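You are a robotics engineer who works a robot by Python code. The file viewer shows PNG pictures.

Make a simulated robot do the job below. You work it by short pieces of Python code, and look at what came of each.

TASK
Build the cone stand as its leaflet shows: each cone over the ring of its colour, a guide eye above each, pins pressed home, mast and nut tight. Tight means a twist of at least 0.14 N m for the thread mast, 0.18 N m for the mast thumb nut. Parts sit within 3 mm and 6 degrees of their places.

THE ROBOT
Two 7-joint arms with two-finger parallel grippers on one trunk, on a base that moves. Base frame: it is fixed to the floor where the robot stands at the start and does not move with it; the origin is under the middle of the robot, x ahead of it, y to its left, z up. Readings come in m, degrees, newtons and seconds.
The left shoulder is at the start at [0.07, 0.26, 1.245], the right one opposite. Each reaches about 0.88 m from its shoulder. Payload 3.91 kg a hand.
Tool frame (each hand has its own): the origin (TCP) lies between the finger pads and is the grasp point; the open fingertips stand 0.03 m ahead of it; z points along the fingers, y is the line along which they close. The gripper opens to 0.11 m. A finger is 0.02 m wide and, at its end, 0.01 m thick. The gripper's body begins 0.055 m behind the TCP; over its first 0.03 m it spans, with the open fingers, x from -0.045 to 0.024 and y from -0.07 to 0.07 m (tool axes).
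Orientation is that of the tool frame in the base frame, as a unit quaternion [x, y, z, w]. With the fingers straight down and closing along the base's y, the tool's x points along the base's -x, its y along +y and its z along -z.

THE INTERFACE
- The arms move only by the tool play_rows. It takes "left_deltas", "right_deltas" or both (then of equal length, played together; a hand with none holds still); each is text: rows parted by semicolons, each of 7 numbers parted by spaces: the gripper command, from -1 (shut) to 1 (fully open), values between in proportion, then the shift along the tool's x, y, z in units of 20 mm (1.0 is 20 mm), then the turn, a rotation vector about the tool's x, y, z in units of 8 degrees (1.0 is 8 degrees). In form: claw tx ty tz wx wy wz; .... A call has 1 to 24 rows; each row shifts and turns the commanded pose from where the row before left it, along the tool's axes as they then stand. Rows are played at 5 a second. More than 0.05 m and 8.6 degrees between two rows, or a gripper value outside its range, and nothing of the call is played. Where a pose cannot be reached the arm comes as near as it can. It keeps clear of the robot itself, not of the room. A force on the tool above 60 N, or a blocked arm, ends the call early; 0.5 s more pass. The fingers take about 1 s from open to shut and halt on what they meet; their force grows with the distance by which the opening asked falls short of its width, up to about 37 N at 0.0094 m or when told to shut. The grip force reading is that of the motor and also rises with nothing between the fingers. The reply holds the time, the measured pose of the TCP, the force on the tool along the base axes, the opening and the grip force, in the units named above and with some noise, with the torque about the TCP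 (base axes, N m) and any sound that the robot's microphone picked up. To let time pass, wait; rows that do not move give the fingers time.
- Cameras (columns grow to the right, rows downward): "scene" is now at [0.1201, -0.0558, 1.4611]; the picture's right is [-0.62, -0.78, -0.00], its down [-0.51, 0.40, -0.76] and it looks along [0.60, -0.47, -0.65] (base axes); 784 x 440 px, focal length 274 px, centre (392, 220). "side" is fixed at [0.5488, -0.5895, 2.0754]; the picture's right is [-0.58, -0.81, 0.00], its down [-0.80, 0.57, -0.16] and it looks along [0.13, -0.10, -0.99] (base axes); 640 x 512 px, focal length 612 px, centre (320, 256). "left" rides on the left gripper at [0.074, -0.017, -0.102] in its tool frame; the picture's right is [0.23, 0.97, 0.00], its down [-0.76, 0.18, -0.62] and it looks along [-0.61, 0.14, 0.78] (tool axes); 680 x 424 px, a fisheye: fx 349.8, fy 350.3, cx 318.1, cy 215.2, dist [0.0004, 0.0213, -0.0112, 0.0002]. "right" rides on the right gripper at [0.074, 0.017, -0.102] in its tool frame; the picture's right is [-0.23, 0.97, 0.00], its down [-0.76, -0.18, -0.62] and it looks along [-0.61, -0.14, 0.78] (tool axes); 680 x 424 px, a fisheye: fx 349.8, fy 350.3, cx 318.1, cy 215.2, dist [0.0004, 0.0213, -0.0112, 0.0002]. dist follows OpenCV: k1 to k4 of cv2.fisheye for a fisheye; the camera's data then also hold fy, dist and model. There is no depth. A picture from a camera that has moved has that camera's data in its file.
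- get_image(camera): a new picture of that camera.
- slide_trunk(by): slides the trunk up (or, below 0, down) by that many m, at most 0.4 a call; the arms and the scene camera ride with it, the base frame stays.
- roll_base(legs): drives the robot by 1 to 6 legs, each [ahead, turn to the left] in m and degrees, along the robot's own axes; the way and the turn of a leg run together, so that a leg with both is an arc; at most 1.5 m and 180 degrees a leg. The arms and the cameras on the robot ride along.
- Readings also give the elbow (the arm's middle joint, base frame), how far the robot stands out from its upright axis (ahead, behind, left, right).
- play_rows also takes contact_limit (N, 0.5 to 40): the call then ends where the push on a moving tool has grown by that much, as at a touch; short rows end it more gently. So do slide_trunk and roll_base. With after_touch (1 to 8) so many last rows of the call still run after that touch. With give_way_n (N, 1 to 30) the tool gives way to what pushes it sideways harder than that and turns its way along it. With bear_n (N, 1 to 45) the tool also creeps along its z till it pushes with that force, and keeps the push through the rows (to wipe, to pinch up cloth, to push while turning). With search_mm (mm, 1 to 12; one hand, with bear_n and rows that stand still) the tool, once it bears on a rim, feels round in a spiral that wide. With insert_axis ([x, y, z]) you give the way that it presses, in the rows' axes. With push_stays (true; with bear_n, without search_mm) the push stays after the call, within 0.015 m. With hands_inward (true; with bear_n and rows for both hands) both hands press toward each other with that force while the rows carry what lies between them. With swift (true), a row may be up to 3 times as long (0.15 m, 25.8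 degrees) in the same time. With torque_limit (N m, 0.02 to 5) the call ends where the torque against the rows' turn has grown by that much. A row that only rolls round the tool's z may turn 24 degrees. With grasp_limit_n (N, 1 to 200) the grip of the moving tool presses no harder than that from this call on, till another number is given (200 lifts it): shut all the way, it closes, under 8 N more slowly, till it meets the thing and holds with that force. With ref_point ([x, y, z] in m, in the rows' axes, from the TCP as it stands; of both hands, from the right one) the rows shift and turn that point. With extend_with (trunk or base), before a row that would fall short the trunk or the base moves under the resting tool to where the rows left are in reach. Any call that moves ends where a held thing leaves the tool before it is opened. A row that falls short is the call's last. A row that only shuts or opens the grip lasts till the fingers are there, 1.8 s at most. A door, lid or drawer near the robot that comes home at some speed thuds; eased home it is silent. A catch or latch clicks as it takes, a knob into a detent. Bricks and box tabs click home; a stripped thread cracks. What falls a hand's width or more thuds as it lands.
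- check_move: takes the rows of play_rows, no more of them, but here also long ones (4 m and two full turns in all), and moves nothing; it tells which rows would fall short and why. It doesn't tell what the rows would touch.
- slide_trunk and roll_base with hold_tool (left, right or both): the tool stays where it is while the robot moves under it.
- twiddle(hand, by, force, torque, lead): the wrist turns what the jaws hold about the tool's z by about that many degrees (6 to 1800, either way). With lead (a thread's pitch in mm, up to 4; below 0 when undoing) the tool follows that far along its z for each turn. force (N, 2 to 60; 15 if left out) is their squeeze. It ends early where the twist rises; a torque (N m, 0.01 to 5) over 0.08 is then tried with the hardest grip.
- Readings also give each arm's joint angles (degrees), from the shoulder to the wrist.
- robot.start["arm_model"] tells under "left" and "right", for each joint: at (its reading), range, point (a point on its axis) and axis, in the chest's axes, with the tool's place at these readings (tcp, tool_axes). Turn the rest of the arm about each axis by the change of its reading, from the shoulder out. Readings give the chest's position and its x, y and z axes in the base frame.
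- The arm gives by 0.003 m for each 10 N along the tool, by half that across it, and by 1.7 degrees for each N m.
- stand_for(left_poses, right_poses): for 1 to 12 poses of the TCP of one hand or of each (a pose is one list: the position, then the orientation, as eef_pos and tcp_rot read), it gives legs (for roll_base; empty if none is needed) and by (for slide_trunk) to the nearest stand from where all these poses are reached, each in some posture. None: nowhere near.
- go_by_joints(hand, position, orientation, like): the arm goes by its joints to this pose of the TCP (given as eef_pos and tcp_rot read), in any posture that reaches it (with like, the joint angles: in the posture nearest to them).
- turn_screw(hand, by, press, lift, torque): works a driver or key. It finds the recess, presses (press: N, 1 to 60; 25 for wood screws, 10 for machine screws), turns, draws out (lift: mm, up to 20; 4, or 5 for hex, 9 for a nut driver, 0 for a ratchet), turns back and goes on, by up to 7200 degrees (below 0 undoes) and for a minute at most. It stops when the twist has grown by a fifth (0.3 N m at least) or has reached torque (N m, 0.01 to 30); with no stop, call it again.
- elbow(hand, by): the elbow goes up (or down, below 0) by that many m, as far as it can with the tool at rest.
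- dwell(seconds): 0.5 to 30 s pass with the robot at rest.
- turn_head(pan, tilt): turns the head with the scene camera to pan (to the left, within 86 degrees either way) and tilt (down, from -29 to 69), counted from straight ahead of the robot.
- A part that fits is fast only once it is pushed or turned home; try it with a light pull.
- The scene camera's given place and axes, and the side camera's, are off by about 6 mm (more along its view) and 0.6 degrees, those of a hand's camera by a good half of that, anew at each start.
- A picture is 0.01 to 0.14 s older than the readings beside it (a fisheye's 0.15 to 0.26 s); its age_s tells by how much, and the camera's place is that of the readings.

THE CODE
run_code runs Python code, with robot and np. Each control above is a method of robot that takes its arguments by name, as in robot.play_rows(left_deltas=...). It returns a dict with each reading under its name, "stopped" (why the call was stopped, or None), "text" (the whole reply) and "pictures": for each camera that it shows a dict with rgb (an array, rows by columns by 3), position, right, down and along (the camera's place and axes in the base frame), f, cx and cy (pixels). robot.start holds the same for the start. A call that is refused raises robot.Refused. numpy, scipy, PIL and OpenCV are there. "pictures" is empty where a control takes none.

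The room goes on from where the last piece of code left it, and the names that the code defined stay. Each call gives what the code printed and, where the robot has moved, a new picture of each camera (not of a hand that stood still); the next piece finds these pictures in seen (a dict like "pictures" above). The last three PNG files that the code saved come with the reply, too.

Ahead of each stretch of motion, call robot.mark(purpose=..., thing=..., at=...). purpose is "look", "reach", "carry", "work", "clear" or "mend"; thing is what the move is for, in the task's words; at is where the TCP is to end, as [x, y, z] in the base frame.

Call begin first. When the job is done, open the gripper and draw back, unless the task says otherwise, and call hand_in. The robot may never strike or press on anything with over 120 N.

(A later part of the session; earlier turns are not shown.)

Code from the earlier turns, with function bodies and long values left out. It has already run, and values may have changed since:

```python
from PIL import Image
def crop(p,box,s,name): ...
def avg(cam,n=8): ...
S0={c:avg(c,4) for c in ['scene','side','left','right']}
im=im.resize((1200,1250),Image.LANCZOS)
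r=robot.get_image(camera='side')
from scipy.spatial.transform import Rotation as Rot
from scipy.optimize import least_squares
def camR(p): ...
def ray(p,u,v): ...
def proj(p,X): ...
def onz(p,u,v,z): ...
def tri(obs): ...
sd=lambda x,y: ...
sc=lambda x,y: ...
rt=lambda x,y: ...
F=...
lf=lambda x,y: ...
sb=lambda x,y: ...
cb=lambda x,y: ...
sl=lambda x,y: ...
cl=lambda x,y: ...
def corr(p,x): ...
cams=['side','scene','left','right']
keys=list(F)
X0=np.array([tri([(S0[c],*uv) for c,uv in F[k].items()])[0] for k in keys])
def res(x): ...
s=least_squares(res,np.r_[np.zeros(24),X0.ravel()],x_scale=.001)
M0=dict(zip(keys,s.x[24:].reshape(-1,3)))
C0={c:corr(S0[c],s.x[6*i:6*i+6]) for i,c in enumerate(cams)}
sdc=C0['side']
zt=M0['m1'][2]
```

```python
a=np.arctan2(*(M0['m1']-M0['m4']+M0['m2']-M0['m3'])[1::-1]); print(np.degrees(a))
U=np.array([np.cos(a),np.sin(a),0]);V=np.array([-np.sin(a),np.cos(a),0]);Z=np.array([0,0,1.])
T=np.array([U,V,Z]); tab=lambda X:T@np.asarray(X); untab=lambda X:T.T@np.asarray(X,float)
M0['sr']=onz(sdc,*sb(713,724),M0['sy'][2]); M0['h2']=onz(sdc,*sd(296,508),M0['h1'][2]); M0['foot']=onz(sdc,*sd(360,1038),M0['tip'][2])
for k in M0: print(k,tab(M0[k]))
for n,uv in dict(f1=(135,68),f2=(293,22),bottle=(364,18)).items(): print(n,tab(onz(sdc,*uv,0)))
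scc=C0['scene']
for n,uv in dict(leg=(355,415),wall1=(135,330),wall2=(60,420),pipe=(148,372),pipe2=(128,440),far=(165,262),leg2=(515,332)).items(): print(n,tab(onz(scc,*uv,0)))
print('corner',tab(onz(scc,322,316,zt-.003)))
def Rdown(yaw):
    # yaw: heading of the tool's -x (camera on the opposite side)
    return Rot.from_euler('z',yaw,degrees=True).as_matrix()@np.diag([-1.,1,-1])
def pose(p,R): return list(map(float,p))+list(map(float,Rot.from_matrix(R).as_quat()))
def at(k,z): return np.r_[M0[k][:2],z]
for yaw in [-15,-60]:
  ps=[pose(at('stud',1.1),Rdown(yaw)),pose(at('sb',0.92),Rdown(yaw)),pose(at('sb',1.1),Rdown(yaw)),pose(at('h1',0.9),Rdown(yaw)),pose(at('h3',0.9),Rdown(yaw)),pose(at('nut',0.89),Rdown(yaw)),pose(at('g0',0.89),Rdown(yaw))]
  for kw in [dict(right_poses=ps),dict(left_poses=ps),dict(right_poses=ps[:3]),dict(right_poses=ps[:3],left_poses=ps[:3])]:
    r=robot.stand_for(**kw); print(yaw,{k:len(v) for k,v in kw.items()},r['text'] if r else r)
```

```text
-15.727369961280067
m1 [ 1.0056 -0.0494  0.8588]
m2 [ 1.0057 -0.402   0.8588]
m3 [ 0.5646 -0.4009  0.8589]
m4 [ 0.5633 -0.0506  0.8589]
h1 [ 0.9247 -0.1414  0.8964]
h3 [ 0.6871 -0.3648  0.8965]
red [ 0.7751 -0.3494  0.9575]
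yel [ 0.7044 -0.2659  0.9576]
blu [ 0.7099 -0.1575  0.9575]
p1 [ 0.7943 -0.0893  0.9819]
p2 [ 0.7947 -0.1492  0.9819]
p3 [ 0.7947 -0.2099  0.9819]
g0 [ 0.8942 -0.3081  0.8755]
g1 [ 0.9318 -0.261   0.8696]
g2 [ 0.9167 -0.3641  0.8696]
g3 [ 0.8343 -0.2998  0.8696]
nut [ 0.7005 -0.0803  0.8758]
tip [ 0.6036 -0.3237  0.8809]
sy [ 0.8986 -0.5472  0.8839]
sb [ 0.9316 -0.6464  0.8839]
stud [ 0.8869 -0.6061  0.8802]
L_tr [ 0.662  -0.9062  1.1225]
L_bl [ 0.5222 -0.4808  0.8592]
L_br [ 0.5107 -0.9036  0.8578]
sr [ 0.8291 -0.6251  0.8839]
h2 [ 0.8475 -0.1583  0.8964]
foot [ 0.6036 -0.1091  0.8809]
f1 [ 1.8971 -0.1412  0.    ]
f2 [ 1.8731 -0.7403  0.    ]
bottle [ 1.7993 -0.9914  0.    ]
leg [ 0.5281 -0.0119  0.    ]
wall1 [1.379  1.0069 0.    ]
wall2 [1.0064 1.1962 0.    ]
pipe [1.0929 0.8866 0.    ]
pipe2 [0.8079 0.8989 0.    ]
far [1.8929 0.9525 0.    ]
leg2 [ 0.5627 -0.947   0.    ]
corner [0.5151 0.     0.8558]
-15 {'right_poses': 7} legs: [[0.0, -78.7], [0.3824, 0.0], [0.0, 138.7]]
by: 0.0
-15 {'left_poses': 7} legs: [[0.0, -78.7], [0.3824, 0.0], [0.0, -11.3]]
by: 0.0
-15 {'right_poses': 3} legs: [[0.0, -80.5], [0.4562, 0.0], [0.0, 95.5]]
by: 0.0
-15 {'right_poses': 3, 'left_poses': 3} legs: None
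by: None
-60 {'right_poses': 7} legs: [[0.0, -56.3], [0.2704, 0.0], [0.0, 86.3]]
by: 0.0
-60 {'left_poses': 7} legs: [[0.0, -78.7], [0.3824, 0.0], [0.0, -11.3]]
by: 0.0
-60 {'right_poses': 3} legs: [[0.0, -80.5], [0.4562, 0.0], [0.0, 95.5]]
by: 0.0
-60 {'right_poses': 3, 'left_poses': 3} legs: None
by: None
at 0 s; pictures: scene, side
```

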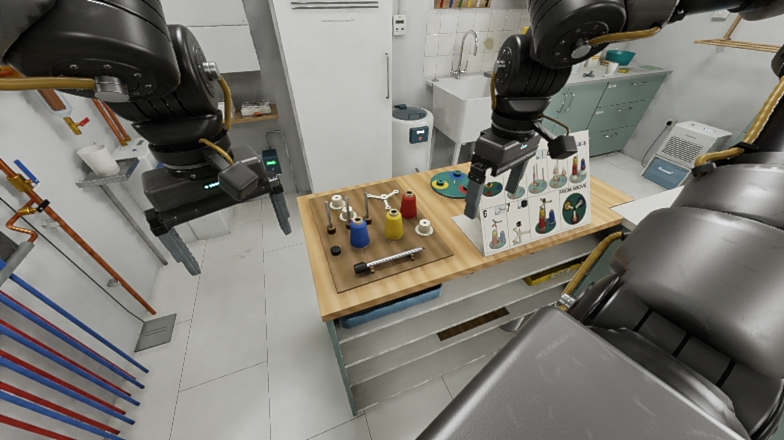

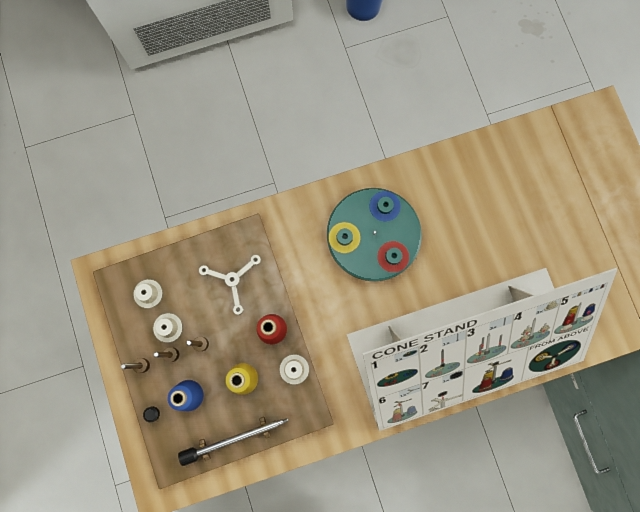

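```python
AM=robot.start['arm_model']
def rodr(a,t):
    K=np.array([[0,-a[2],a[1]],[a[2],0,-a[0]],[-a[1],a[0],0]]); return np.eye(3)+np.sin(t)*K+(1-np.cos(t))*K@K
AMn={h:{k:np.array(v,float) for k,v in AM[h].items()} for h in AM}
for h in AMn: AMn[h]['axis']/=np.linalg.norm(AMn[h]['axis'],axis=1)[:,None]
def fk(h,q,chest):
    m=AMn[h]; R=chest[1].copy(); t=np.array(chest[0],float); pts=[];axs=[]
    for i in range(7):
        p=R@m['point'][i]+t; ax=R@m['axis'][i]; pts.append(p);axs.append(ax)
        Q=rodr(ax,np.radians(q[i]-m['at'][i])); R=Q@R; t=Q@(t-p)+p
    return R@m['tcp']+t,R@m['tool_axes'].T,np.array(pts),np.array(axs)
def ik(h,p,R,chest,q0,it=80,center=0.05):
    q=np.array(q0,float); rg=AMn[h]['range']; mid=rg.mean(1); hw=(rg[:,1]-rg[:,0])/2
    for i in range(it):
        x,Q,pts,axs=fk(h,q,chest)
        e=np.r_[p-x,0.3*Rot.from_matrix(R@Q.T).as_rotvec()]
        J=np.r_[np.cross(axs,x-pts).T,0.3*axs.T]
        Jp=J.T@np.linalg.inv(J@J.T+1e-4*np.eye(6))
        n=(q-mid)/hw; g=-center*n**5*(1 if i<it-5 else 0)*5; g[6]=0
        dq=Jp@e+(np.eye(7)-Jp@J)@g
        dq*=min(1,0.25/np.abs(dq).max()) if np.abs(dq).max()>0 else 1
        q=q+np.degrees(dq); q[:6]=np.clip(q[:6],rg[:6,0],rg[:6,1])
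    x,Q,pts,axs=fk(h,q,chest)
    err=np.linalg.norm(np.r_[p-x,0.3*Rot.from_matrix(R@Q.T).as_rotvec()])
    return q,err,pts
A0=np.degrees(a)
def chest_at(u,v,th,z): return (untab([u,v,z]),Rot.from_euler('z',th+A0,degrees=True).as_matrix())
tg=[('stud',1.16),('stud',1.08),('sb',.93),('sr',.93),('sy',.93),('sb',1.12),('p1',.97),('h1',.9),('h3',.9),('blu',.94),('g0',.89),('nut',.89)]
def evalstand(h,u,v,th,z,yaw):
    ch=chest_at(u,v,th,z); q=AMn[h]['at']; print('==',h,u,v,th,z)
    for k,zz in tg:
        q,e,pts=ik(h,at(k,zz),Rdown(yaw+A0),ch,q,it=60)
        print(k,zz,np.round(q),round(e,4),np.round(tab(pts[3]),2))
evalstand('right',.18,-.26,45,1.33,0)
evalstand('left',.18,-.52,-45,1.33,0)
evalstand('right',1.37,-.58,200,1.33,180)
```

```text
== right 0.18 -0.26 45 1.33
stud 1.16 [  3. 123. -43.  90. -51.  33. 133.] 0.0 [ 0.65 -0.62  1.52]
stud 1.08 [  1. 115. -45.  90. -46.  26. 134.] 0.0 [ 0.68 -0.63  1.47]
sb 0.93 [ 33.  84. -61.  51. -65.  13. 103.] 0.0 [ 0.71 -0.63  1.28]
sr 0.93 [ 11. 102. -67.  92. -34.  10. 134.] 0.0 [ 0.68 -0.66  1.38]
sy 0.93 [ 27.  87. -53.  77. -64.   3. 125.] 0.0 [ 0.71 -0.63  1.3 ]
sb 1.12 [ -9. 116. -40.  72. -48.  39. 125.] 0.0 [ 0.69 -0.61  1.47]
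p1 0.97 [-66. 147.  34.  93. -40.  12. 199.] 0.0959 [ 0.77 -0.31  1.44]
h1 0.9 [-66. 147.  18.  70. -23.  26. 189.] 0.1976 [ 0.77 -0.32  1.43]
h3 0.9 [-66. 128.   5. 128. -21. -25. 184.] 0.06 [ 0.78 -0.45  1.4 ]
blu 0.94 [-66. 147.  28. 114. -35.  -5. 209.] 0.0807 [ 0.77 -0.31  1.44]
g0 0.89 [-66. 136.   7.  87. -18.  13. 180.] 0.1106 [ 0.78 -0.39  1.41]
nut 0.89 [-66. 147.  34. 105. -35.  -4. 212.] 0.1979 [ 0.77 -0.31  1.44]
== left 0.18 -0.52 -45 1.33
stud 1.16 [ 119.   44. -126.   83.  -78.   22. -190.] 0.0 [ 0.77 -0.4   1.46]
stud 1.08 [ 107.   47. -119.   83.  -75.   14. -190.] 0.0 [ 0.79 -0.4   1.4 ]
sb 0.93 [  81.   34. -106.   46.  -70.    9. -210.] 0.0 [ 0.78 -0.49  1.27]
sr 0.93 [  83.   45. -107.   85.  -68.   -3. -185.] 0.0 [ 0.79 -0.41  1.29]
sy 0.93 [  81.   53. -104.   76.  -68.   -0. -202.] 0.0 [ 0.79 -0.36  1.28]
sb 1.12 [ 109.   36. -125.   62.  -77.   24. -201.] 0.0 [ 0.77 -0.46  1.42]
p1 0.97 [  43.  110.  -94.   93.  -40.   12. -237.] 0.0 [ 0.62 -0.08  1.4 ]
h1 0.9 [  39.   84.  -75.   54.  -57.   16. -250.] 0.0 [ 0.71 -0.16  1.28]
h3 0.9 [  34.   83.  -73.  127.  -61.  -27. -190.] 0.0 [ 0.71 -0.16  1.27]
blu 0.94 [   8.  111.  -83.  115.  -15.   -4. -221.] 0.0 [ 0.66 -0.12  1.43]
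g0 0.89 [  44.   79.  -71.   79.  -63.   -3. -227.] 0.0 [ 0.73 -0.18  1.26]
nut 0.89 [  -7.  103.  -88.  101.    5.    2. -224.] 0.0 [ 0.68 -0.13  1.39]
== right 1.37 -0.58 200 1.33
stud 1.16 [-61. 147.  67. 117. -66.  19. 206.] 0.0919 [ 0.87 -0.29  1.48]
stud 1.08 [-66. 147.  62. 117. -63.   8. 206.] 0.1121 [ 0.86 -0.29  1.45]
sb 0.93 [-66. 147.  50. 119. -47. -12. 213.] 0.2704 [ 0.86 -0.29  1.45]
sr 0.93 [-66. 147.  45. 102. -44.   0. 195.] 0.2414 [ 0.86 -0.29  1.44]
sy 0.93 [-66. 147.  41. 119. -43. -11. 200.] 0.1761 [ 0.86 -0.29  1.44]
sb 1.12 [-66. 147.  69. 122. -65.  12. 217.] 0.1471 [ 0.86 -0.29  1.46]
p1 0.97 [-51. 114.   0.  89. -37.  16. 128.] 0.0 [ 0.97 -0.08  1.4 ]
h1 0.9 [-48.  98.  -0. 112. -42. -11. 130.] 0.0 [ 1.03 -0.03  1.34]
h3 0.9 [-66. 147.  17.  80. -23.  19. 165.] 0.1584 [ 0.86 -0.28  1.43]
blu 0.94 [-66. 131.   5.  76. -21.  26. 145.] 0.0544 [ 0.89 -0.18  1.4 ]
g0 0.89 [-66. 137.   9. 119. -20. -16. 166.] 0.0866 [ 0.88 -0.21  1.42]
nut 0.89 [-66. 128.   0.  62.  -8.  33. 144.] 0.1739 [ 0.9  -0.16  1.4 ]
at 0 s; pictures: none, as the robot has not moved
```

```python
evalstand('left',.15,-.44,-70,1.33,180)
evalstand('left',.17,-.48,-58,1.33,180)
from PIL import ImageDraw
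def overlay(p,box,s,curves,name,pts=()):
    im=Image.fromarray(p['rgb']).crop(box); im=im.resize((int(im.width*s),int(im.height*s)),Image.BICUBIC)
    d=ImageDraw.Draw(im)
    for c,col in curves:
        uv=(proj(p,np.array(c))-box[:2])*s; d.line([tuple(x) for x in uv],fill=col,width=1)
    for X,col in pts:
        u,v=(proj(p,np.array(X))-box[:2])*s; d.line([(u-6,v),(u+6,v)],fill=col); d.line([(u,v-6),(u,v+6)],fill=col)
    im.save(name)
def circ(c,r,R=np.eye(3),n=48):
    t=np.linspace(0,2*np.pi,n+1); return np.array(c)+(R@np.array([r*np.cos(t),r*np.sin(t),0*t])).T
st=robot.start
for h,box,nm,s in [('left',(100,80,310,290),'a.png',6),('right',(450,50,590,230),'b.png',7)]:
    p=np.array(st[h+'_eef_pos']);R=Rot.from_quat(st[h+'_tcp_rot']).as_matrix()
    cv=[([p+R@np.array([x,y,z]) for x,y in [(-.045,-.07),(.024,-.07),(.024,.07),(-.045,.07),(-.045,-.07)]],'red') for z in(-.055,-.085)]
    cv+=[(circ(p+R@np.array([0,0,z]),.045),c) for z,c in [(-.11,'yellow'),(-.135,'cyan'),(-.16,'lime')]]
    q=dict(C0['scene']); q['rgb']=(255*(q['rgb']/255.)**.6).astype(np.uint8)
    overlay(q,box,s,cv,nm,[(S0[h]['position'],'magenta')])
```

```text
== left 0.15 -0.44 -70 1.33
stud 1.16 [ 141.   72. -141.   86.  -84.   14. -373.] 0.0433 [ 0.79 -0.39  1.42]
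stud 1.08 [ 114.   78. -117.   86.  -84.    5. -373.] 0.0157 [ 0.8  -0.39  1.36]
sb 0.93 [  76.   65.  -99.   56.  -68.    7. -387.] 0.0 [ 0.79 -0.48  1.28]
sr 0.93 [  71.   74.  -93.   91.  -68.   -5. -365.] 0.0 [ 0.8  -0.41  1.29]
sy 0.93 [  61.   82.  -84.   80.  -66.   -0. -382.] 0.0 [ 0.79 -0.36  1.29]
sb 1.12 [ 118.   66. -127.   66.  -84.   14. -383.] 0.0064 [ 0.79 -0.46  1.4 ]
p1 0.97 [  73.  135. -122.   88.  -46.   13. -424.] 0.0 [ 0.61 -0.09  1.39]
h1 0.9 [ 117.  116. -133.   42.  -69.    6. -449.] 0.0 [ 0.71 -0.18  1.25]
h3 0.9 [  24.  102.  -96.  128.  -20.  -25. -373.] 0.0 [ 0.77 -0.27  1.37]
blu 0.94 [ -27.  102. -107.  111.   43.   -5. -389.] 0.0 [ 0.78 -0.3   1.38]
g0 0.89 [  -6.  100.  -72.   86.  -12.   15. -380.] 0.0 [ 0.78 -0.3   1.37]
nut 0.89 [ -36.   88. -107.   93.   53.   -4. -384.] 0.0 [ 0.76 -0.26  1.3 ]
== left 0.17 -0.48 -58 1.33
stud 1.16 [ 126.   60. -129.   88.  -84.   17. -369.] 0.0002 [ 0.79 -0.39  1.44]
stud 1.08 [ 110.   63. -119.   88.  -79.    9. -369.] 0.0 [ 0.8  -0.39  1.38]
sb 0.93 [  80.   51. -103.   57.  -69.    6. -385.] 0.0 [ 0.8  -0.47  1.28]
sr 0.93 [  79.   61. -102.   91.  -69.   -5. -362.] 0.0 [ 0.8  -0.41  1.28]
sy 0.93 [  75.   69.  -97.   81.  -68.   -2. -380.] 0.0 [ 0.8  -0.35  1.28]
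sb 1.12 [ 113.   53. -125.   69.  -80.   19. -379.] 0.0 [ 0.8  -0.45  1.41]
p1 0.97 [  61.  122. -115.   94.  -39.   12. -419.] 0.0 [ 0.62 -0.09  1.4 ]
h1 0.9 [  11.   96.  -86.   66.  -17.   29. -400.] 0.0 [ 0.75 -0.2   1.34]
h3 0.9 [   8.   95.  -66.  129.  -37.  -28. -370.] 0.0 [ 0.76 -0.21  1.34]
blu 0.94 [ -15.  110.  -96.  115.   20.   -5. -396.] 0.0 [ 0.75 -0.23  1.43]
g0 0.89 [  -3.   94.  -47.   86.  -40.    7. -394.] 0.0 [ 0.76 -0.22  1.33]
nut 0.89 [ -24.   98. -100.   99.   34.   -1. -394.] 0.0 [ 0.75 -0.2   1.35]
at 0 s; pictures: a.png, b.png
```

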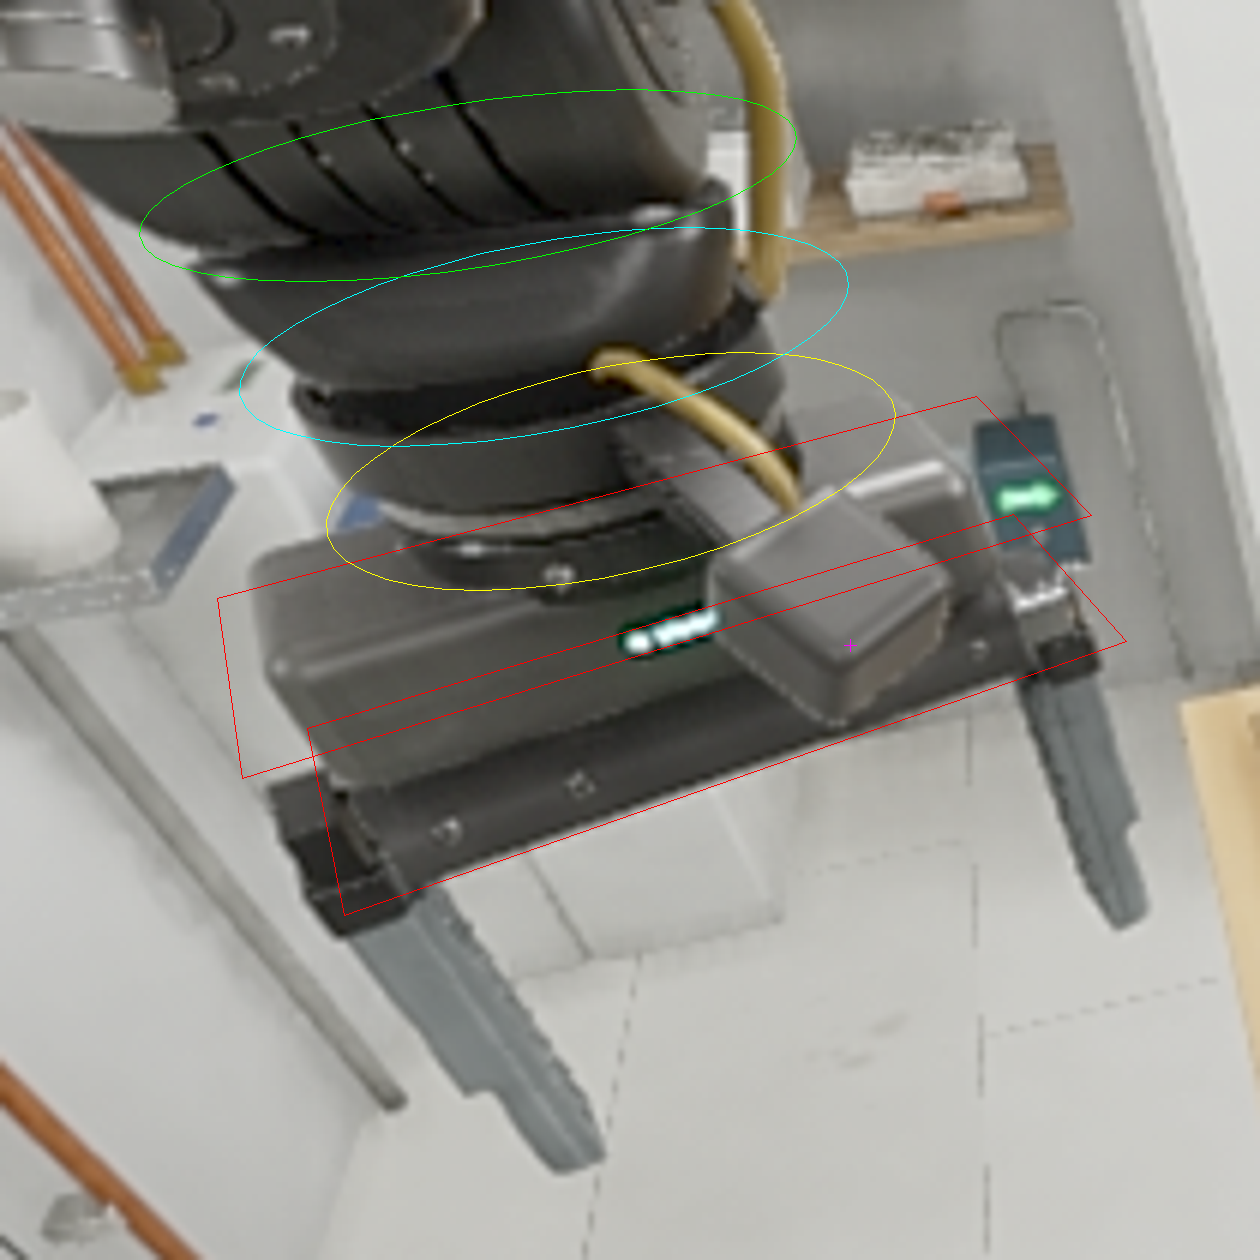

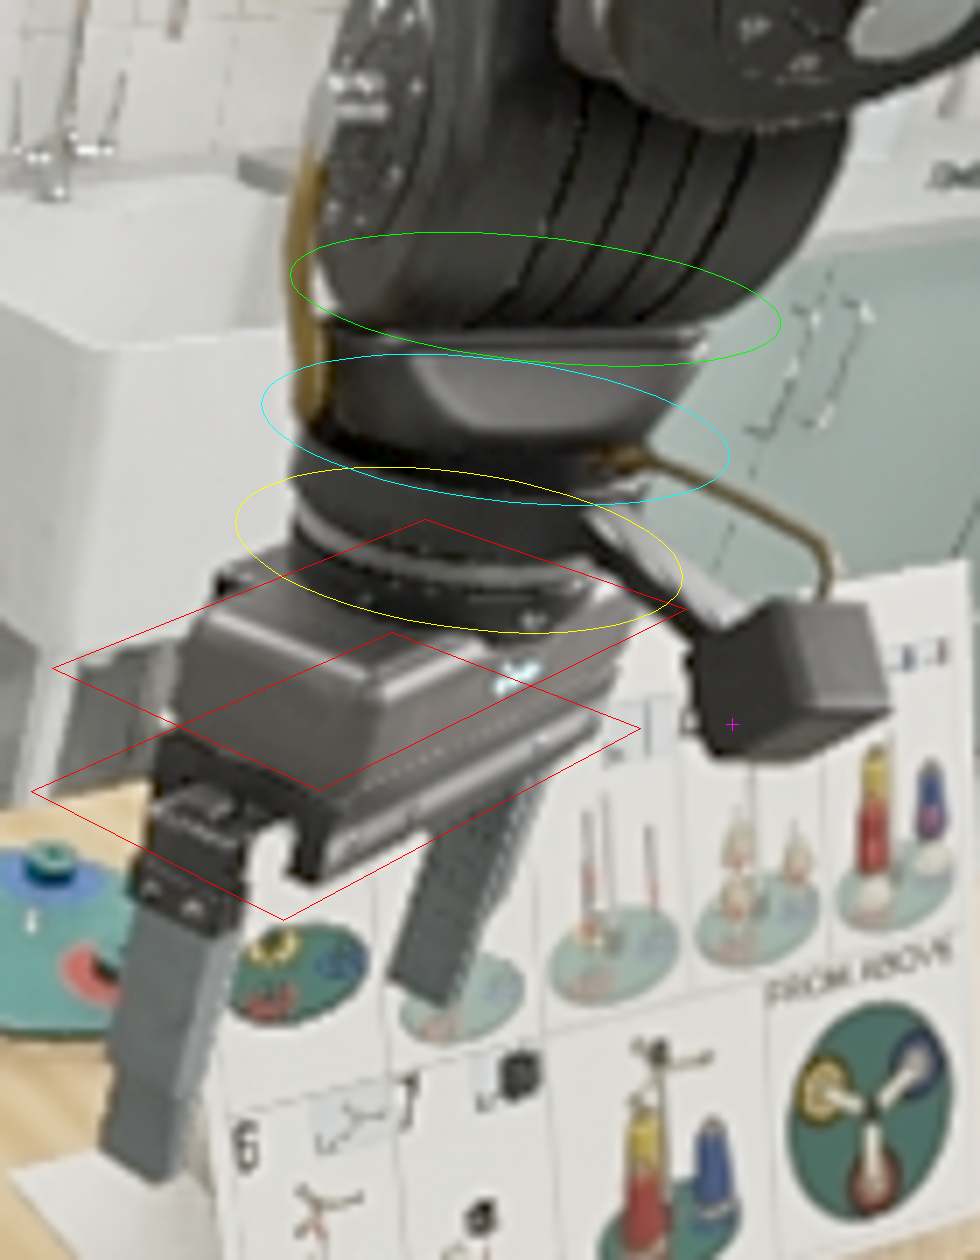

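```python
for i in range(4):
    p=robot.get_image(camera='right')['pictures']['right']; print(p['position'],p['along'])
ST=dict(robot.start); GR={'left':0.11,'right':0.11}
def upd(r):
    ST.update({k:v for k,v in r.items() if k!='pictures'}); return r
def cur(h): return np.array(ST[h+'_eef_pos'],float),Rot.from_quat(ST[h+'_tcp_rot']).as_matrix()
def yawof(R): return np.degrees(np.arctan2(-R[1,0],-R[0,0]))
def show(h):
    p,R=cur(h); print(h,'t',ST['time_s'],'stop',ST['stopped'],'p',p,'yaw %.1f'%yawof(R),'z',R[:,2],'F',ST[h+'_wrist_force'],'T',ST[h+'_torque'],'open',ST[h+'_opening'],ST[h+'_grip_force'],'\n  q',ST[h+'_joint angles'],'elb',tab(ST[h+'_elbow']))
gv=lambda w:float(np.clip(2*w/0.11-1,-1,1))
def torows(p0,R0,poses):
    rows=[]
    for p,R,w in poses:
        d=R0.T@(p-p0)/0.02; rv=np.degrees(Rot.from_matrix(R0.T@R).as_rotvec())/8
        rows.append(' '.join('%.5f'%x for x in [gv(w),*d,*rv])); p0,R0=p,R
    return rows
def smooth_poly(pts,rad):
    pts=[np.array(p,float) for p in pts]; out=[pts[0]]
    for i in range(1,len(pts)-1):
        a_,b_,c_=pts[i-1:i+2]; la=np.linalg.norm(a_-b_); lc=np.linalg.norm(c_-b_)
        r=rad[i-1] if hasattr(rad,'__len__') else rad
        s_=b_+(a_-b_)/la*min(r,la*(.5 if i>1 else .999)); e_=b_+(c_-b_)/lc*min(r,lc*(.5 if i<len(pts)-2 else .999))
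        out+=[(1-t)**2*s_+2*t*(1-t)*b_+t*t*e_ for t in np.linspace(0,1,15)]
    out.append(pts[-1]); out=np.array(out); L=np.r_[0,np.cumsum(np.linalg.norm(np.diff(out,axis=0),axis=1))]
    return out,L
def plan(h,pts,R1=None,w=None,dyaw=None,step=.042,astep=8.,rad=.04,rot=(0,1),wat=0.,start=None,nmin=1):
    p0,R0=start or cur(h); R1=R0 if R1 is None else R1
    out,L=smooth_poly([p0]+list(pts),rad)
    if dyaw is None: dyaw=0.
    Y=Rot.from_euler('z',dyaw,degrees=True).as_matrix()
    rv=Rot.from_matrix((Y@R0).T@R1).as_rotvec()
    S=np.linspace(0,1,801); Fr=np.clip((S-rot[0])/(rot[1]-rot[0]),0,1)
    Rs=Rot.from_rotvec(np.outer(Fr*np.radians(dyaw),Z))*Rot.from_matrix(R0)*Rot.from_rotvec(np.outer(Fr,rv))
    da=np.degrees((Rs[:-1].inv()*Rs[1:]).magnitude())
    c=np.r_[0,np.cumsum(np.maximum(L[-1]/800/step,da/astep)+1e-12)]
    tot=c[-1]
    if tot>2: 
        m=int(np.ceil(tot-1.5)); wts=np.r_[.5,np.ones(m),.7,.3]
    else: wts=np.ones(max(nmin,int(np.ceil(tot))))
    cs=np.cumsum(wts)/wts.sum()*tot; poses=[]
    for s_ in np.interp(cs,c,S):
        f=np.clip((s_-rot[0])/(rot[1]-rot[0]),0,1)
        p=np.array([np.interp(s_*L[-1],L,out[:,k]) for k in range(3)])
        R=Rot.from_euler('z',dyaw*f,degrees=True).as_matrix()@R0@Rot.from_rotvec(f*rv).as_matrix()
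        poses.append((p,R,GR[h] if (w is None or s_<wat) else w))
    return poses
def play(h,poses,**kw):
    rows=torows(*cur(h),poses); n=len(rows); k=int(np.ceil(n/24)); m=int(np.ceil(n/k))
    for i in range(0,n,m):
        r=upd(robot.play_rows(**{h+'_deltas':';'.join(rows[i:i+m])},**kw)); GR[h]=poses[min(i+m,n)-1][2]
        if r['stopped']: break
    return r
def check(h,poses):
    k=int(np.ceil(len(poses)/24)); ps=poses[::-1][::k][::-1]
    r=robot.check_move(**{h+'_deltas':';'.join(torows(*cur(h),ps))}); print(len(poses),r['text']); return r
def go(h,pts,R1=None,kw={},**k): return play(h,plan(h,pts,R1,**k),**kw)
def grip(h,w,n=1,**kw):
    GR[h]=w; return upd(robot.play_rows(**{h+'_deltas':';'.join(['%.4f 0 0 0 0 0 0'%gv(w)]*n)},**kw))
def mark(pu,th,p): robot.mark(purpose=pu,thing=th,at=[round(float(x),4) for x in p])
Rm=Rdown(90+A0)
pm=untab([0.6036,-0.195,0.896])
ps=plan('right',[pm+[0,0,.16],pm+[0,0,.08]],Rm,w=.045,rot=(0,.9)); check('right',ps)
def Rside(psi):
    z=np.array([np.cos(np.radians(psi)),np.sin(np.radians(psi)),0]); return np.array([Z,np.cross(z,Z),z]).T
ch0=(np.array(ST['chest position']),np.eye(3))
for psi in [0,30,50,70]:
  for H in [np.array([.50,-.13,1.08])]:
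    p2=plan('right',[pm+[0,0,.14],H],Rside(psi),start=(pm,Rm),rot=(.25,1))
    check('right',ps+[(pm,Rm,.045)]+p2)
    q=ST['right_joint angles']
    for i,(p,R,w) in enumerate(ps+[(pm,Rm,.045)]+p2):
        q,e,pts=ik('right',p,R,ch0,q,it=15)
        if i==len(ps) : print(np.round(q),e,pts[3])
    print(psi,np.round(q),e,pts[3])
    check('left',plan('left',[H+[0,0,.2],H+[0,0,.094]],Rdown(psi+90),rot=(0,.5)))
```

```text
[ 0.2431 -0.4262  1.2938] [ 0.6068 -0.1401 -0.7823]
[ 0.2431 -0.4262  1.2938] [ 0.6068 -0.1401 -0.7823]
[ 0.2431 -0.4262  1.2938] [ 0.6068 -0.1401 -0.7823]
[ 0.2431 -0.4262  1.2938] [ 0.6068 -0.1401 -0.7823]
12 every row is in reach
33 right hand would fall short: row 7, 11, 12, 13, 14, 15, 16, 17 (row 7: joint 1, 2 at its end (1 is at the shoulder); short by 0.03 m and 0.0 degrees; another posture of the arm reaches the last pose; with extend_with the robot looks for a place from which the rows are in reach)
[-66. 147.  30.  99. -39.  11.  78.] 0.03976736660129657 [ 0.3789 -0.4534  1.3512]
0 [-66. 147.  53. 133. -84.  17. 173.] 0.8771239937332345 [ 0.3802 -0.4456  1.3606]
15 left hand would fall short: row 7, 8, 9, 10, 11, 12 (row 7: the arm would meet the robot's body; short by 0.009 m and 8.0 degrees; the last pose is in reach with the trunk moved by 0.1 m; with extend_with the robot looks for a place from which the rows are in reach)
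36 right hand would fall short: row 7, 12, 13, 14, 15, 16, 17, 18 (row 7: joint 1, 2 at its end (1 is at the shoulder); short by 0.009 m and 0.0 degrees; another posture of the arm reaches the last pose; with extend_with the robot looks for a place from which the rows are in reach)
[-66. 147.  30.  99. -39.  11.  78.] 0.03976736660129657 [ 0.3789 -0.4534  1.3512]
30 [ -66.  147.   45.  143.  -70. -115.   16.] 0.1824651854194132 [ 0.3801 -0.4479  1.3571]
19 left hand would fall short: row 9, 10, 11, 12, 13, 14, 15, 16 (row 9: the arm would meet the robot's body; short by 0.006 m and 8.0 degrees; the last pose is in reach with the trunk moved by 0.1 m; with extend_with the robot looks for a place from which the rows are in reach)
37 right hand would fall short: row 7, 15, 16, 17, 18, 19 (row 7: joint 1, 2 at its end (1 is at the shoulder); short by 0.03 m and 0.0 degrees; another posture of the arm reaches the last pose; with extend_with the robot looks for a place from which the rows are in reach)
[-66. 147.  30.  99. -39.  11.  78.] 0.03976736660129657 [ 0.3789 -0.4534  1.3512]
50 [ -66.  147.   29.  139.  -84. -115.   52.] 0.2728780691590325 [ 0.3788 -0.4535  1.3511]
22 left hand would fall short: row 10, 11, 12, 13, 14, 15, 16, 17, 18 (row 10: the arm would meet the robot's body; short by 0.002 m and 3.0 degrees; the last pose is in reach with the trunk moved by 0.1 m; with extend_with the robot looks for a place from which the rows are in reach)
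39 right hand would fall short: row 7, 16, 17, 18, 19, 20 (row 7: joint 1, 2 at its end (1 is at the shoulder); short by 0.03 m and 0.0 degrees; another posture of the arm reaches the last pose; with extend_with the robot looks for a place from which the rows are in reach)
[-66. 147.  30.  99. -39.  11.  78.] 0.03976736660129657 [ 0.3789 -0.4534  1.3512]
70 [ -66.  143.   16.  120.   63.    5. -105.] 0.0868140822372783 [ 0.3639 -0.48    1.3415]
24 left hand would fall short: row 12, 13, 14, 15, 16, 17, 18, 19, 20, 21 (row 12: the arm would meet the robot's body; short by 0.005 m and 8.0 degrees; the last pose is in reach with the trunk moved by 0.1 m; with extend_with the robot looks for a place from which the rows are in reach)
at 0 s; pictures: scene, side
```

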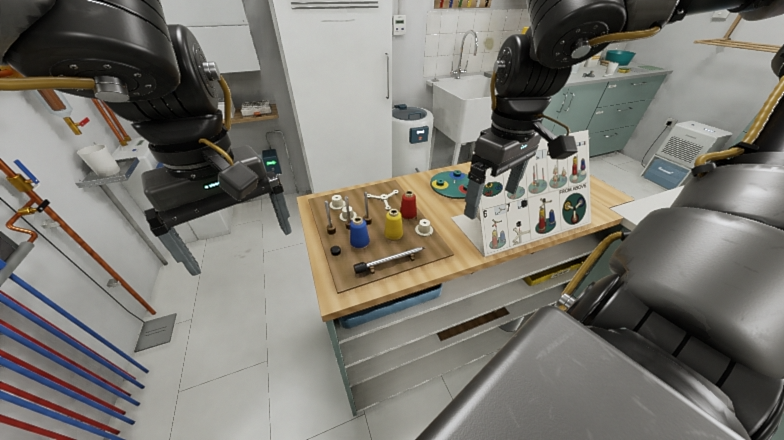

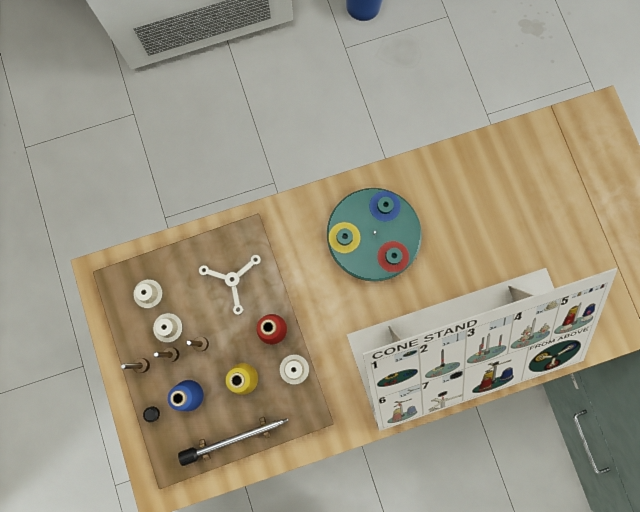

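```python
rng=np.random.default_rng(0)
def allsol(h,p,R,ch,n=30,center=0.0):
    rg=AMn[h]['range']; out=[]
    for i in range(n):
        q,e,pts=ik(h,p,R,ch,rng.uniform(rg[:,0],rg[:,1]),it=50,center=center)
        q[6]=(q[6]+180)%360-180
        if e<1e-3: out.append((q,pts[3]))
    out.sort(key=lambda x:x[0][0]); return out
print('pick')
for q,e in allsol('right',pm,Rm,ch0): print(np.round(q),e)
for psi,H in [(0,[.52,-.15,1.05]),(40,[.48,-.1,1.05]),(-30,[.5,-.15,1.05])]:
    print('hand-over',psi)
    for q,e in allsol('right',np.array(H),Rside(psi),ch0,20): print(np.round(q),e)
```

```text
pick
[ 79.  45. -89.  91. -84.  -8.  62.] [ 0.3554 -0.5055  1.1909]
[ 82. -23.  93.  91.  84.  -8. 127.] [ 0.4277 -0.1426  1.1911]
[  90.   44. -108.   94.  -72.   -1.   65.] [ 0.3635 -0.5014  1.2353]
[  95.   42. -117.   95.  -66.    2.   68.] [ 0.3681 -0.4954  1.2567]
[  95.   42. -118.   95.  -66.    2.   68.] [ 0.3683 -0.4952  1.2572]
[103. -15. 133.  97.  50.   8. 115.] [ 0.4374 -0.1872  1.3077]
[ 109.   33. -147.   98.  -42.   10.   77.] [ 0.3873 -0.4524  1.3256]
[109.  -8. 147.  99.  34.  12. 109.] [ 0.4351 -0.2252  1.343 ]
[109.  -8. 147.  99.  34.  12. 109.] [ 0.4351 -0.2252  1.343 ]
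[109.  -8. 147.  99.  34.  12. 109.] [ 0.4351 -0.2252  1.343 ]
hand-over 0
[ -6. -22. -12. 132.  12. -36. 150.] [ 0.0654 -0.1155  0.8921]
[ -3. -11. -22. 132.  28. -36. 151.] [ 0.0827 -0.1737  0.8737]
[ 21.  15. -64. 132.  81. -36. 151.] [ 0.2189 -0.3291  0.9006]
[ 23.  16. -67. 132.  84. -36. 151.] [ 0.2295 -0.3344  0.9065]
[ 23.  16. -67. 132.  84. -36. 151.] [ 0.2295 -0.3344  0.9065]
hand-over 40
[   3.    9.   -4.  135.  -44.  -31. -142.] [ 0.1206 -0.318   0.8713]
[   4.   15.  -11.  135.  -34.  -32. -142.] [ 0.1246 -0.3544  0.8794]
[   8.  -17.   26.  135.  -84.  -30. -141.] [ 0.1499 -0.1649  0.8843]
[   8.  -17.   26.  135.  -84.  -30. -141.] [ 0.1504 -0.1639  0.8847]
[  20.   40.  -51.  134.    9.  -32. -144.] [ 0.1928 -0.4841  0.9621]
[  41.   46.  -84.  135.   35.  -32. -146.] [ 0.2599 -0.5127  1.0323]
[  43.   46.  -87.  135.   37.  -32. -146.] [ 0.2644 -0.5131  1.0369]
[  47.   46.  -93.  135.   41.  -31. -146.] [ 0.2771 -0.513   1.0496]
[  78.   33. -143.  135.   82.  -30. -147.] [ 0.3837 -0.4534  1.1503]
hand-over -30
[  2. -23. -37. 122.  64.  -4. 130.] [ 0.1042 -0.0951  0.9029]
[  2. -23. -37. 122.  64.  -4. 130.] [ 0.1044 -0.0951  0.9029]
[  2. -23. -37. 122.  64.  -4. 130.] [ 0.1045 -0.0951  0.903 ]
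[  2. -23. -37. 122.  64.  -4. 130.] [ 0.1045 -0.0951  0.903 ]
[  7. -17. -44. 121.  76.  -5. 131.] [ 0.1351 -0.1271  0.8935]
[ 11. -14. -50. 121.  84.  -7. 132.] [ 0.1602 -0.1489  0.8914]
at 0 s; pictures: none, as the robot has not moved
```

```python
LT=[untab([.675,-.483,1.1225]),untab([.662,-.906,1.1225])]
def segd(a_,b_,c_,d_):
    t=np.linspace(0,1,25)[:,None]; A=a_+(b_-a_)*t;B=c_+(d_-c_)*t
    return np.linalg.norm(A[:,None]-B[None],axis=2).min()
def leafd(pts): return min(segd(pts[i],pts[j],*LT) for i,j in [(1,3),(3,4),(4,5)])
for stand in [(.18,-.25,45,1.33),(.18,-.25,45,1.39),(.17,-.21,55,1.36)]:
    ch=chest_at(*stand); print('==',stand)
    for k,zz in [('stud',1.14),('stud',1.05),('sb',.935),('sr',.935),('sy',.935),('p1',.98),('h1',.915),('h3',.915),('g0',.892),('nut',.892)]:
        so=allsol('right',at(k,zz),Rdown(A0),ch,14)
        so=[(q,e,leafd(fk('right',q,ch)[2])) for q,e in so if q[2]<20]
        so.sort(key=lambda x:x[0][4])
        print(k,zz,len(so),'|'.join('%s ez %.2f d %.2f'%(np.round(q).astype(int),e[2],d) for q,e,d in ([so[0],so[len(so)//2],so[-1]] if so else [])))
```

```text
== (0.18, -0.25, 45, 1.33)
stud 1.14 2 [ 20 111 -40  84 -74  22 121] ez 1.45 d 0.30|[ -6 127 -51  91 -32  36 140] ez 1.53 d 0.30|[ -6 127 -51  91 -32  36 140] ez 1.53 d 0.30
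stud 1.05 1 [  4 110 -47  87 -49  22 131] ez 1.44 d 0.25|[  4 110 -47  87 -49  22 131] ez 1.44 d 0.25|[  4 110 -47  87 -49  22 131] ez 1.44 d 0.25
sb 0.935 4 [ 13  80 -26  43 -75   3  92] ez 1.26 d 0.14|[ 102   85 -147   56  -51   24  114] ez 1.32 d 0.19|[-66  97  16  58 -46  27 118] ez 1.32 d 0.20
sr 0.935 3 [ 122  110 -132   83  -77   -9  112] ez 1.26 d 0.12|[  60  101 -101   89  -50    6  124] ez 1.35 d 0.16|[ 50 101 -94  89 -47   7 126] ez 1.36 d 0.16
sy 0.935 5 [ -8  75   8  71 -84 -14 113] ez 1.23 d 0.11|[ 114   88 -147   79  -58    7  127] ez 1.32 d 0.19|[-65 127 -36  84  16  20 171] ez 1.40 d 0.21
p1 0.98 3 [  80   39  -89   87  -84   -8 -178] ez 1.27 d 0.22|[  80   39  -89   87  -84   -8 -178] ez 1.27 d 0.22|[  81   39  -91   87  -83   -7 -178] ez 1.28 d 0.22
h1 0.915 4 [  80   37 -108   52  -67    8  153] ez 1.27 d 0.22|[  49   13   -5   43   80 -103  -41] ez 1.11 d 0.22|[  49   13   -5   43   80 -103  -41] ez 1.11 d 0.22
h3 0.915 4 [  15   73  -37  129  -84  -26 -180] ez 1.21 d 0.08|[  15   73  -37  129  -84  -26 -180] ez 1.21 d 0.08|[  43   78  -73  129  -71  -26 -180] ez 1.26 d 0.10
g0 0.892 6 [ 44  59 -47  73 -84 -21 139] ez 1.19 d 0.09|[  73   63 -102   79  -63   -3  151] ez 1.27 d 0.16|[  97   55 -147   84  -39    9  166] ez 1.33 d 0.22
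nut 0.892 2 [  64   34  -82   93  -84  -22 -168] ez 1.19 d 0.19|[  65   34  -85   94  -82  -21 -168] ez 1.19 d 0.19|[  65   34  -85   94  -82  -21 -168] ez 1.19 d 0.19
== (0.18, -0.25, 45, 1.39)
stud 1.14 2 [ 55 101 -62  80 -84   7 116] ez 1.43 d 0.30|[-20 126 -54  91 -13  32 149] ez 1.57 d 0.30|[-20 126 -54  91 -13  32 149] ez 1.57 d 0.30
stud 1.05 4 [-15 109 -42  85 -33  22 137] ez 1.48 d 0.25|[-66 131 -58  84  41  20 177] ez 1.47 d 0.25|[-66 131 -58  84  41  20 177] ez 1.47 d 0.25
sb 0.935 3 [ 32  77 -65  38 -60  17  98] ez 1.30 d 0.18|[  60   80 -114   48  -42   28  117] ez 1.33 d 0.20|[  80   78 -147   52  -28   32  130] ez 1.35 d 0.21
sr 0.935 4 [ 106   99 -147   81  -48    3  120] ez 1.35 d 0.16|[-39 100 -34  85 -16  12 140] ez 1.41 d 0.16|[-66 112 -32  85   9  13 156] ez 1.42 d 0.16
sy 0.935 6 [  62   83 -104   72  -49    9  128] ez 1.35 d 0.20|[  94   80 -147   74  -38   13  135] ez 1.37 d 0.21|[  94   80 -147   74  -38   13  135] ez 1.37 d 0.21
p1 0.98 2 [ 100   26 -147   89  -37   10 -162] ez 1.42 d 0.34|[ 100   26 -147   89  -37   10 -162] ez 1.42 d 0.34|[ 100   26 -147   89  -37   10 -162] ez 1.42 d 0.34
h1 0.915 7 [ 60  30 -50  26 -75 -31 118] ez 1.24 d 0.23|[  75   32 -113   42  -59   13  152] ez 1.29 d 0.26|[ 41  10   9  50  44 -92 -12] ez 1.13 d 0.23
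h3 0.915 5 [ 12  69 -43 119 -73 -32 169] ez 1.25 d 0.09|[ 25  73 -62 120 -65 -31 170] ez 1.27 d 0.10|[  88   66 -147  121  -35  -27  176] ez 1.36 d 0.12
g0 0.892 3 [  85   52 -144   75  -33   10  165] ez 1.35 d 0.24|[  87   51 -147   76  -31   10  167] ez 1.35 d 0.24|[  28   20   10   60   84 -102  -57] ez 1.09 d 0.15
nut 0.892 6 [ 51  31 -69  83 -84 -32 179] ez 1.18 d 0.18|[  87   21 -141   91  -38   -4 -155] ez 1.34 d 0.32|[  89   18 -147   92  -33   -3 -152] ez 1.36 d 0.33
== (0.17, -0.21, 55, 1.36)
stud 1.14 5 [ 45 118 -78  75 -66  26 110] ez 1.47 d 0.30|[  3 124 -85  84  -9  40 142] ez 1.54 d 0.30|[-18 124 -91  83  24  39 160] ez 1.54 d 0.30
stud 1.05 6 [  96  112 -101   64  -84    0   97] ez 1.34 d 0.22|[  84  112 -100   67  -76    8  101] ez 1.37 d 0.24|[ -8 114 -85  80   4  33 149] ez 1.48 d 0.25
sb 0.935 2 [-25  90 -59  46  -7  44 140] ez 1.33 d 0.19|[  59   90 -147   46   -3   44  143] ez 1.33 d 0.19|[  59   90 -147   46   -3   44  143] ez 1.33 d 0.19
sr 0.935 6 [  66  108 -129   78  -30   18  122] ez 1.38 d 0.16|[-66 103 -58  77  36  16 165] ez 1.37 d 0.15|[ 169  145 -106   72   58 -114  -76] ez 1.07 d 0.04
sy 0.935 6 [ 129  111 -139   61  -74   -6  100] ez 1.27 d 0.14|[  56   98 -112   72  -37   19  128] ez 1.36 d 0.20|[-66 109 -45  74  24  22 169] ez 1.38 d 0.21
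p1 0.98 4 [  65   60  -76   99  -84  -13 -179] ez 1.28 d 0.24|[  65   60  -76   99  -84  -13 -179] ez 1.28 d 0.24|[ -66  142   10  105  -24    5 -159] ez 1.46 d 0.37
h1 0.915 5 [ 61  59 -78  62 -71  -6 145] ez 1.26 d 0.24|[  33   27    1   55   84 -112  -45] ez 1.10 d 0.25|[  33   27    1   55   84 -112  -45] ez 1.10 d 0.25
h3 0.915 3 [  66   95 -122  126  -39  -27  162] ez 1.35 d 0.12|[  4  95 -66 126 -32 -26 163] ez 1.37 d 0.12|[-66 116 -25 126   3 -26 167] ez 1.40 d 0.12
g0 0.892 2 [  8  71 -22  76 -72 -15 134] ez 1.23 d 0.13|[  93   75 -147   84  -37    6  157] ez 1.34 d 0.24|[  93   75 -147   84  -37    6  157] ez 1.34 d 0.24
nut 0.892 4 [  45   51  -65  104  -84  -29 -170] ez 1.19 d 0.20|[  54   53  -80  105  -76  -25 -168] ez 1.22 d 0.22|[  93   41 -147  109  -36  -13 -155] ez 1.35 d 0.34
at 0 s; pictures: none, as the robot has not moved
```

```python
def bfk(h,q):
    m=AMn[h]; n=len(q); R=np.tile(np.eye(3),(n,1,1)); t=np.zeros((n,3)); pts=[];axs=[]
    for i in range(7):
        p=R@m['point'][i]+t; ax=R@m['axis'][i]; pts.append(p);axs.append(ax)
        Q=Rot.from_rotvec(ax*np.radians(q[:,i:i+1]-m['at'][i])).as_matrix(); R=Q@R; t=np.einsum('nij,nj->ni',Q,t-p)+p
    return R@m['tcp']+t,R@m['tool_axes'].T,np.stack(pts,1),np.stack(axs,1)
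# table of fingers-down postures of the left arm
h='left'; rg=AMn[h]['range']; N=1500000
q=rng.uniform(rg[:,0],rg[:,1],(N,7)); q[:,4:]=0
_,R_,pts,axs=bfk(h,q)
z0=R_[:,:,2]; a5=axs[:,4]; a6=axs[:,5]; d=np.array([0,0,-1.])
q[:,4]=np.degrees(np.arctan2(np.cross(a5,z0)@d,z0@d)); q[:,5]=np.degrees(np.arcsin(np.clip(np.cross(a6,z0)@d,-1,1)))
q=q[np.abs(q[:,4])<84]; x,R_,pts,axs=bfk(h,q); print(len(q),np.abs(R_[:,2,2]+1).max())
mg=np.minimum(q-rg[:,0],rg[:,1]-q)[:,:6]; mg[:,3]=np.minimum(q[:,3]-15,144-q[:,3]); mg=mg.min(1); mg=np.minimum(mg,np.abs(q[:,1]-90))
from scipy.spatial import cKDTree
TB={}
for b,sel in [('L',(q[:,1]<90)&(q[:,2]<0)&(q[:,5]>-60)),('R',(q[:,1]>90)&(q[:,5]>-60))]: TB[b]=(cKDTree(x[sel]),q[sel],mg[sel],pts[sel,3])
def margin(h,b,p,ch,r=.025):
    l=ch[1].T@(p-ch[0]); l=l*[1,-1,1] if h=='right' else l
    i=TB[b][0].query_ball_point(l,r)
    return (TB[b][2][i].max() if i else -9)
tg=[('stud',1.13),('stud',1.05),('sb',.935),('sr',.935),('sy',.935),('sr',1.1),('p1',.98),('p1',1.06),('h1',.915),('h3',.915),('h3',1.05),('blu',1.08),('g0',.892),('nut',.892),('nut',1.05)]
for h,b in [('left','L'),('left','R'),('right','L'),('right','R')]:
    out=[]
    for th in range(-130,131,10):
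        for v in np.arange(-.7,.11,.05):
            for z in [1.243,1.3,1.36]:
                ch=chest_at(.18,v,th,z); m=[margin(h,b,at(*t),ch) for t in tg]; out.append((min(m)+.01*np.mean(m),th,round(v,2),z,np.round(m).astype(int)))
    out.sort(key=lambda x:-x[0]); print(h,b)
    for o in out[:6]: print('  ',o[1:])
```

```text
651306 9.99999949513608e-09
left L
   (-20, np.float64(-0.55), 1.36, array([11, 17, -9, 23, 21, 20, 21, 13, 16, 27, 20,  7, 26, 17,  3]))
   (-10, np.float64(-0.65), 1.36, array([17, 17, -9, 21, 16, 20, 23, 16, -9, 28, 19, 12, 14, 25, 11]))
   (-20, np.float64(-0.6), 1.36, array([18, 14, -9, 22, 23, 21, 19, 13,  3, 26, 18,  5, 29, 16,  1]))
   (-20, np.float64(-0.65), 1.36, array([17, 20,  8, 25, 25, 20, 18, 12, -9, 28, 16,  2, 30, 17, -9]))
   (-20, np.float64(-0.5), 1.36, array([11, 14, -9, 15,  7, 17, 23, 10, 26, 26, 21, 12, 24, 16,  7]))
   (-10, np.float64(-0.7), 1.36, array([15, 17, -9, 23, 14, 22, 21, 15, -9, 27, 16, 11,  6, 27, 15]))
left R
   (-60, np.float64(-0.65), 1.3, array([26, 28, 22, 27, 27, 26, 22, 23, 11, 22, 13, 13, 23, 20, 11]))
   (-50, np.float64(-0.65), 1.243, array([19, 24, 10, 21, 28, 22, 28, 27, 14, 17, 10, 18, 26, 21, 21]))
   (-120, np.float64(-0.15), 1.3, array([27, 28, 10, 22, 26, 25, 18, 12, 23, 17, 12,  9, 15, 18, 16]))
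   (-110, np.float64(-0.3), 1.36, array([26, 28, 17, 25, 24, 23, 18, 17, 13,  9,  9, 15, 21, 13, 15]))
   (-80, np.float64(-0.5), 1.36, array([28, 27, 18, 22, 22, 26, 24, 13, 21,  9, 10, 10, 17, 28, 14]))
   (-50, np.float64(-0.7), 1.243, array([20, 24, 19, 27, 28, 24, 28, 28,  9, 22, 12, 20, 23, 22, 19]))
right L
   (20, np.float64(-0.15), 1.3, array([ 4, 11,  4, 21, 21,  4, 23, 22, 12, 20, 15, 22, 24, 25, 24]))
   (30, np.float64(-0.2), 1.36, array([ 6, 15, 23, 15, 29,  3, 23, 22, 17, 27, 16, 21, 28, 26, 23]))
   (30, np.float64(-0.15), 1.36, array([ 4, 15, 10, 14, 27,  1, 25, 20, 23, 23, 15, 21, 31, 25, 21]))
   (30, np.float64(-0.25), 1.36, array([ 7, 12, 27, 17, 28,  5, 17, 23, -7, 23, 16, 23, 27, 25, 24]))
   (30, np.float64(-0.1), 1.36, array([ 4, 15, -8, 16, 25,  2, 23, 21, 26, 16,  9, 18, 30, 25, 21]))
   (30, np.float64(-0.3), 1.36, array([ 8, 16, 29, 19, 28,  5, 23, 20, -9, 24, 19, 23, 28, 24, 15]))
right R
   (120, np.float64(-0.6), 1.36, array([12, 17, 14, 26, 26, 12, 21, 28, 12, 12, 16, 26, 17, 13, 28]))
   (120, np.float64(-0.65), 1.36, array([ 7, 16, 24, 26, 22, 10, 21, 28,  9, 17, 18, 28, 18, 11, 28]))
   (100, np.float64(-0.4), 1.36, array([ 8, 16, 17, 25, 22, 13, 28, 28, 15,  7,  8, 13, 16, 13, 21]))
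   (110, np.float64(-0.7), 1.243, array([10, 13, 11, 12, 24,  8, 26, 26,  7, 22, 13, 24, 25, 11, 26]))
   (110, np.float64(-0.45), 1.3, array([ 8, 12,  9, 23, 22,  8, 28, 25, 25, 10,  6, 15, 16, 26, 22]))
   (120, np.float64(-0.55), 1.3, array([ 6, 12,  8, 21, 20, 11, 28, 26, 20, 13, 12, 16, 13, 23, 25]))
at 0 s; pictures: none, as the robot has not moved
```

```python
def swivel(h,p,ch):
    # all fingers-down postures of the front family, over joint 5
    l=ch[1].T@(p-ch[0]); l=l*[1,-1,1] if h=='right' else l
    d_,i=TB['L'][0].query(l,k=150); q=TB['L'][1][i].copy()
    for it in range(12):
        x,R_,pts,axs=bfk('left',q)
        e=np.c_[l-x,0.3*np.cross(R_[:,:,2],[0,0,-1.])[:,:2]]
        J=np.concatenate([np.cross(axs,x[:,None]-pts),0.3*axs[:,:,:2]],2)[:,:6].transpose(0,2,1)
        dq=np.einsum('nji,nj->ni',J,np.linalg.solve(J@J.transpose(0,2,1)+1e-5*np.eye(5),e[...,None])[...,0])
        q[:,:6]+=np.clip(np.degrees(dq),-8,8)
    ok=(np.linalg.norm(e,axis=1)<1e-3)
    rg=AMn['left']['range']; m=np.minimum(q-rg[:,0],rg[:,1]-q)[:,:6]; m[:,1]=np.minimum(m[:,1],90-q[:,1]); m=m.min(1); m[~ok]=-99
    j=m.argmax(); return m[j],q[j]
tg=[('stud',1.13),('stud',1.05),('sb',.938),('sr',.938),('sr',1.095),('sy',1.095),('p1',1.03),('h1',.915),('h3',.915),('red',1.0),('g0',.892),('nut',.892)]
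for stand in [(.2,-.2,30,1.39),(.2,-.17,25,1.39),(.2,-.16,20,1.37),(.2,-.2,20,1.37),(.2,-.15,15.7,1.35),(.2,-.2,15.7,1.35),(.2,-.2,25,1.37)]:
    ch=chest_at(*stand); o=[swivel('right',at(*t),ch) for t in tg]; print(stand,np.round([x[0] for x in o]),np.round(o[4][1]),np.round(o[2][1]))
overlay(C0['side'],(100,330,640,512),2.5,[([untab([u,v,zt-.003]) for v in (0,-1.1)],c) for u,c in [(.50,'red')]],'a.png')
```

```text
(0.2, -0.2, 30, 1.39) [ 6. 14. 29. 14.  1. 13. 24. 21. 28. 23. 31. 27.] [ 138.   89. -145.   87.  -83.    1.    0.] [  69.   59. -117.   31.  -53.   30.    0.]
(0.2, -0.17, 25, 1.39) [ 9. 19. 10. 18.  9. 15. 24.  8. 30. 23. 30. 27.] [ 123.   80. -138.   82.  -75.    7.    0.] [  66.   47. -137.   13.  -42.   52.    0.]
(0.2, -0.16, 20, 1.37) [10. 17.  6. 23. 11. 14. 24.  5. 27. 23. 28. 26.] [ 119.   71. -136.   78.  -73.   12.    0.] [ 56.  44.  14.   8. -33. -71.   0.]
(0.2, -0.2, 20, 1.37) [11. 18. 11. 25. 12. 16. 23. 10. 27. 24. 28. 25.] [ 118.   69. -135.   84.  -72.   11.    0.] [  73.   39. -136.   16.  -50.   46.    0.]
(0.2, -0.15, 15.7, 1.35) [10. 16. 10. 26. 11. 14. 24.  8. 26. 23. 26. 26.] [ 117.   64. -136.   74.  -73.   17.    0.] [ 59.  38.  16.  12. -19. -77.   0.]
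(0.2, -0.2, 15.7, 1.35) [ 11.  17.   2.  26.  12.  15.  21. -99.  26.  23.  25.  20.] [ 117.   61. -134.   82.  -72.   15.    0.] [ 65.  38.  -1.   4. -45. -67.   0.]
(0.2, -0.2, 25, 1.37) [ 8. 16. 24. 17.  7. 14. 24.  5. 27. 23. 29. 26.] [ 127.   78. -140.   87.  -77.    8.    0.] [  75.   52. -123.   27.  -56.   33.    0.]
at 0 s; pictures: a.png
```

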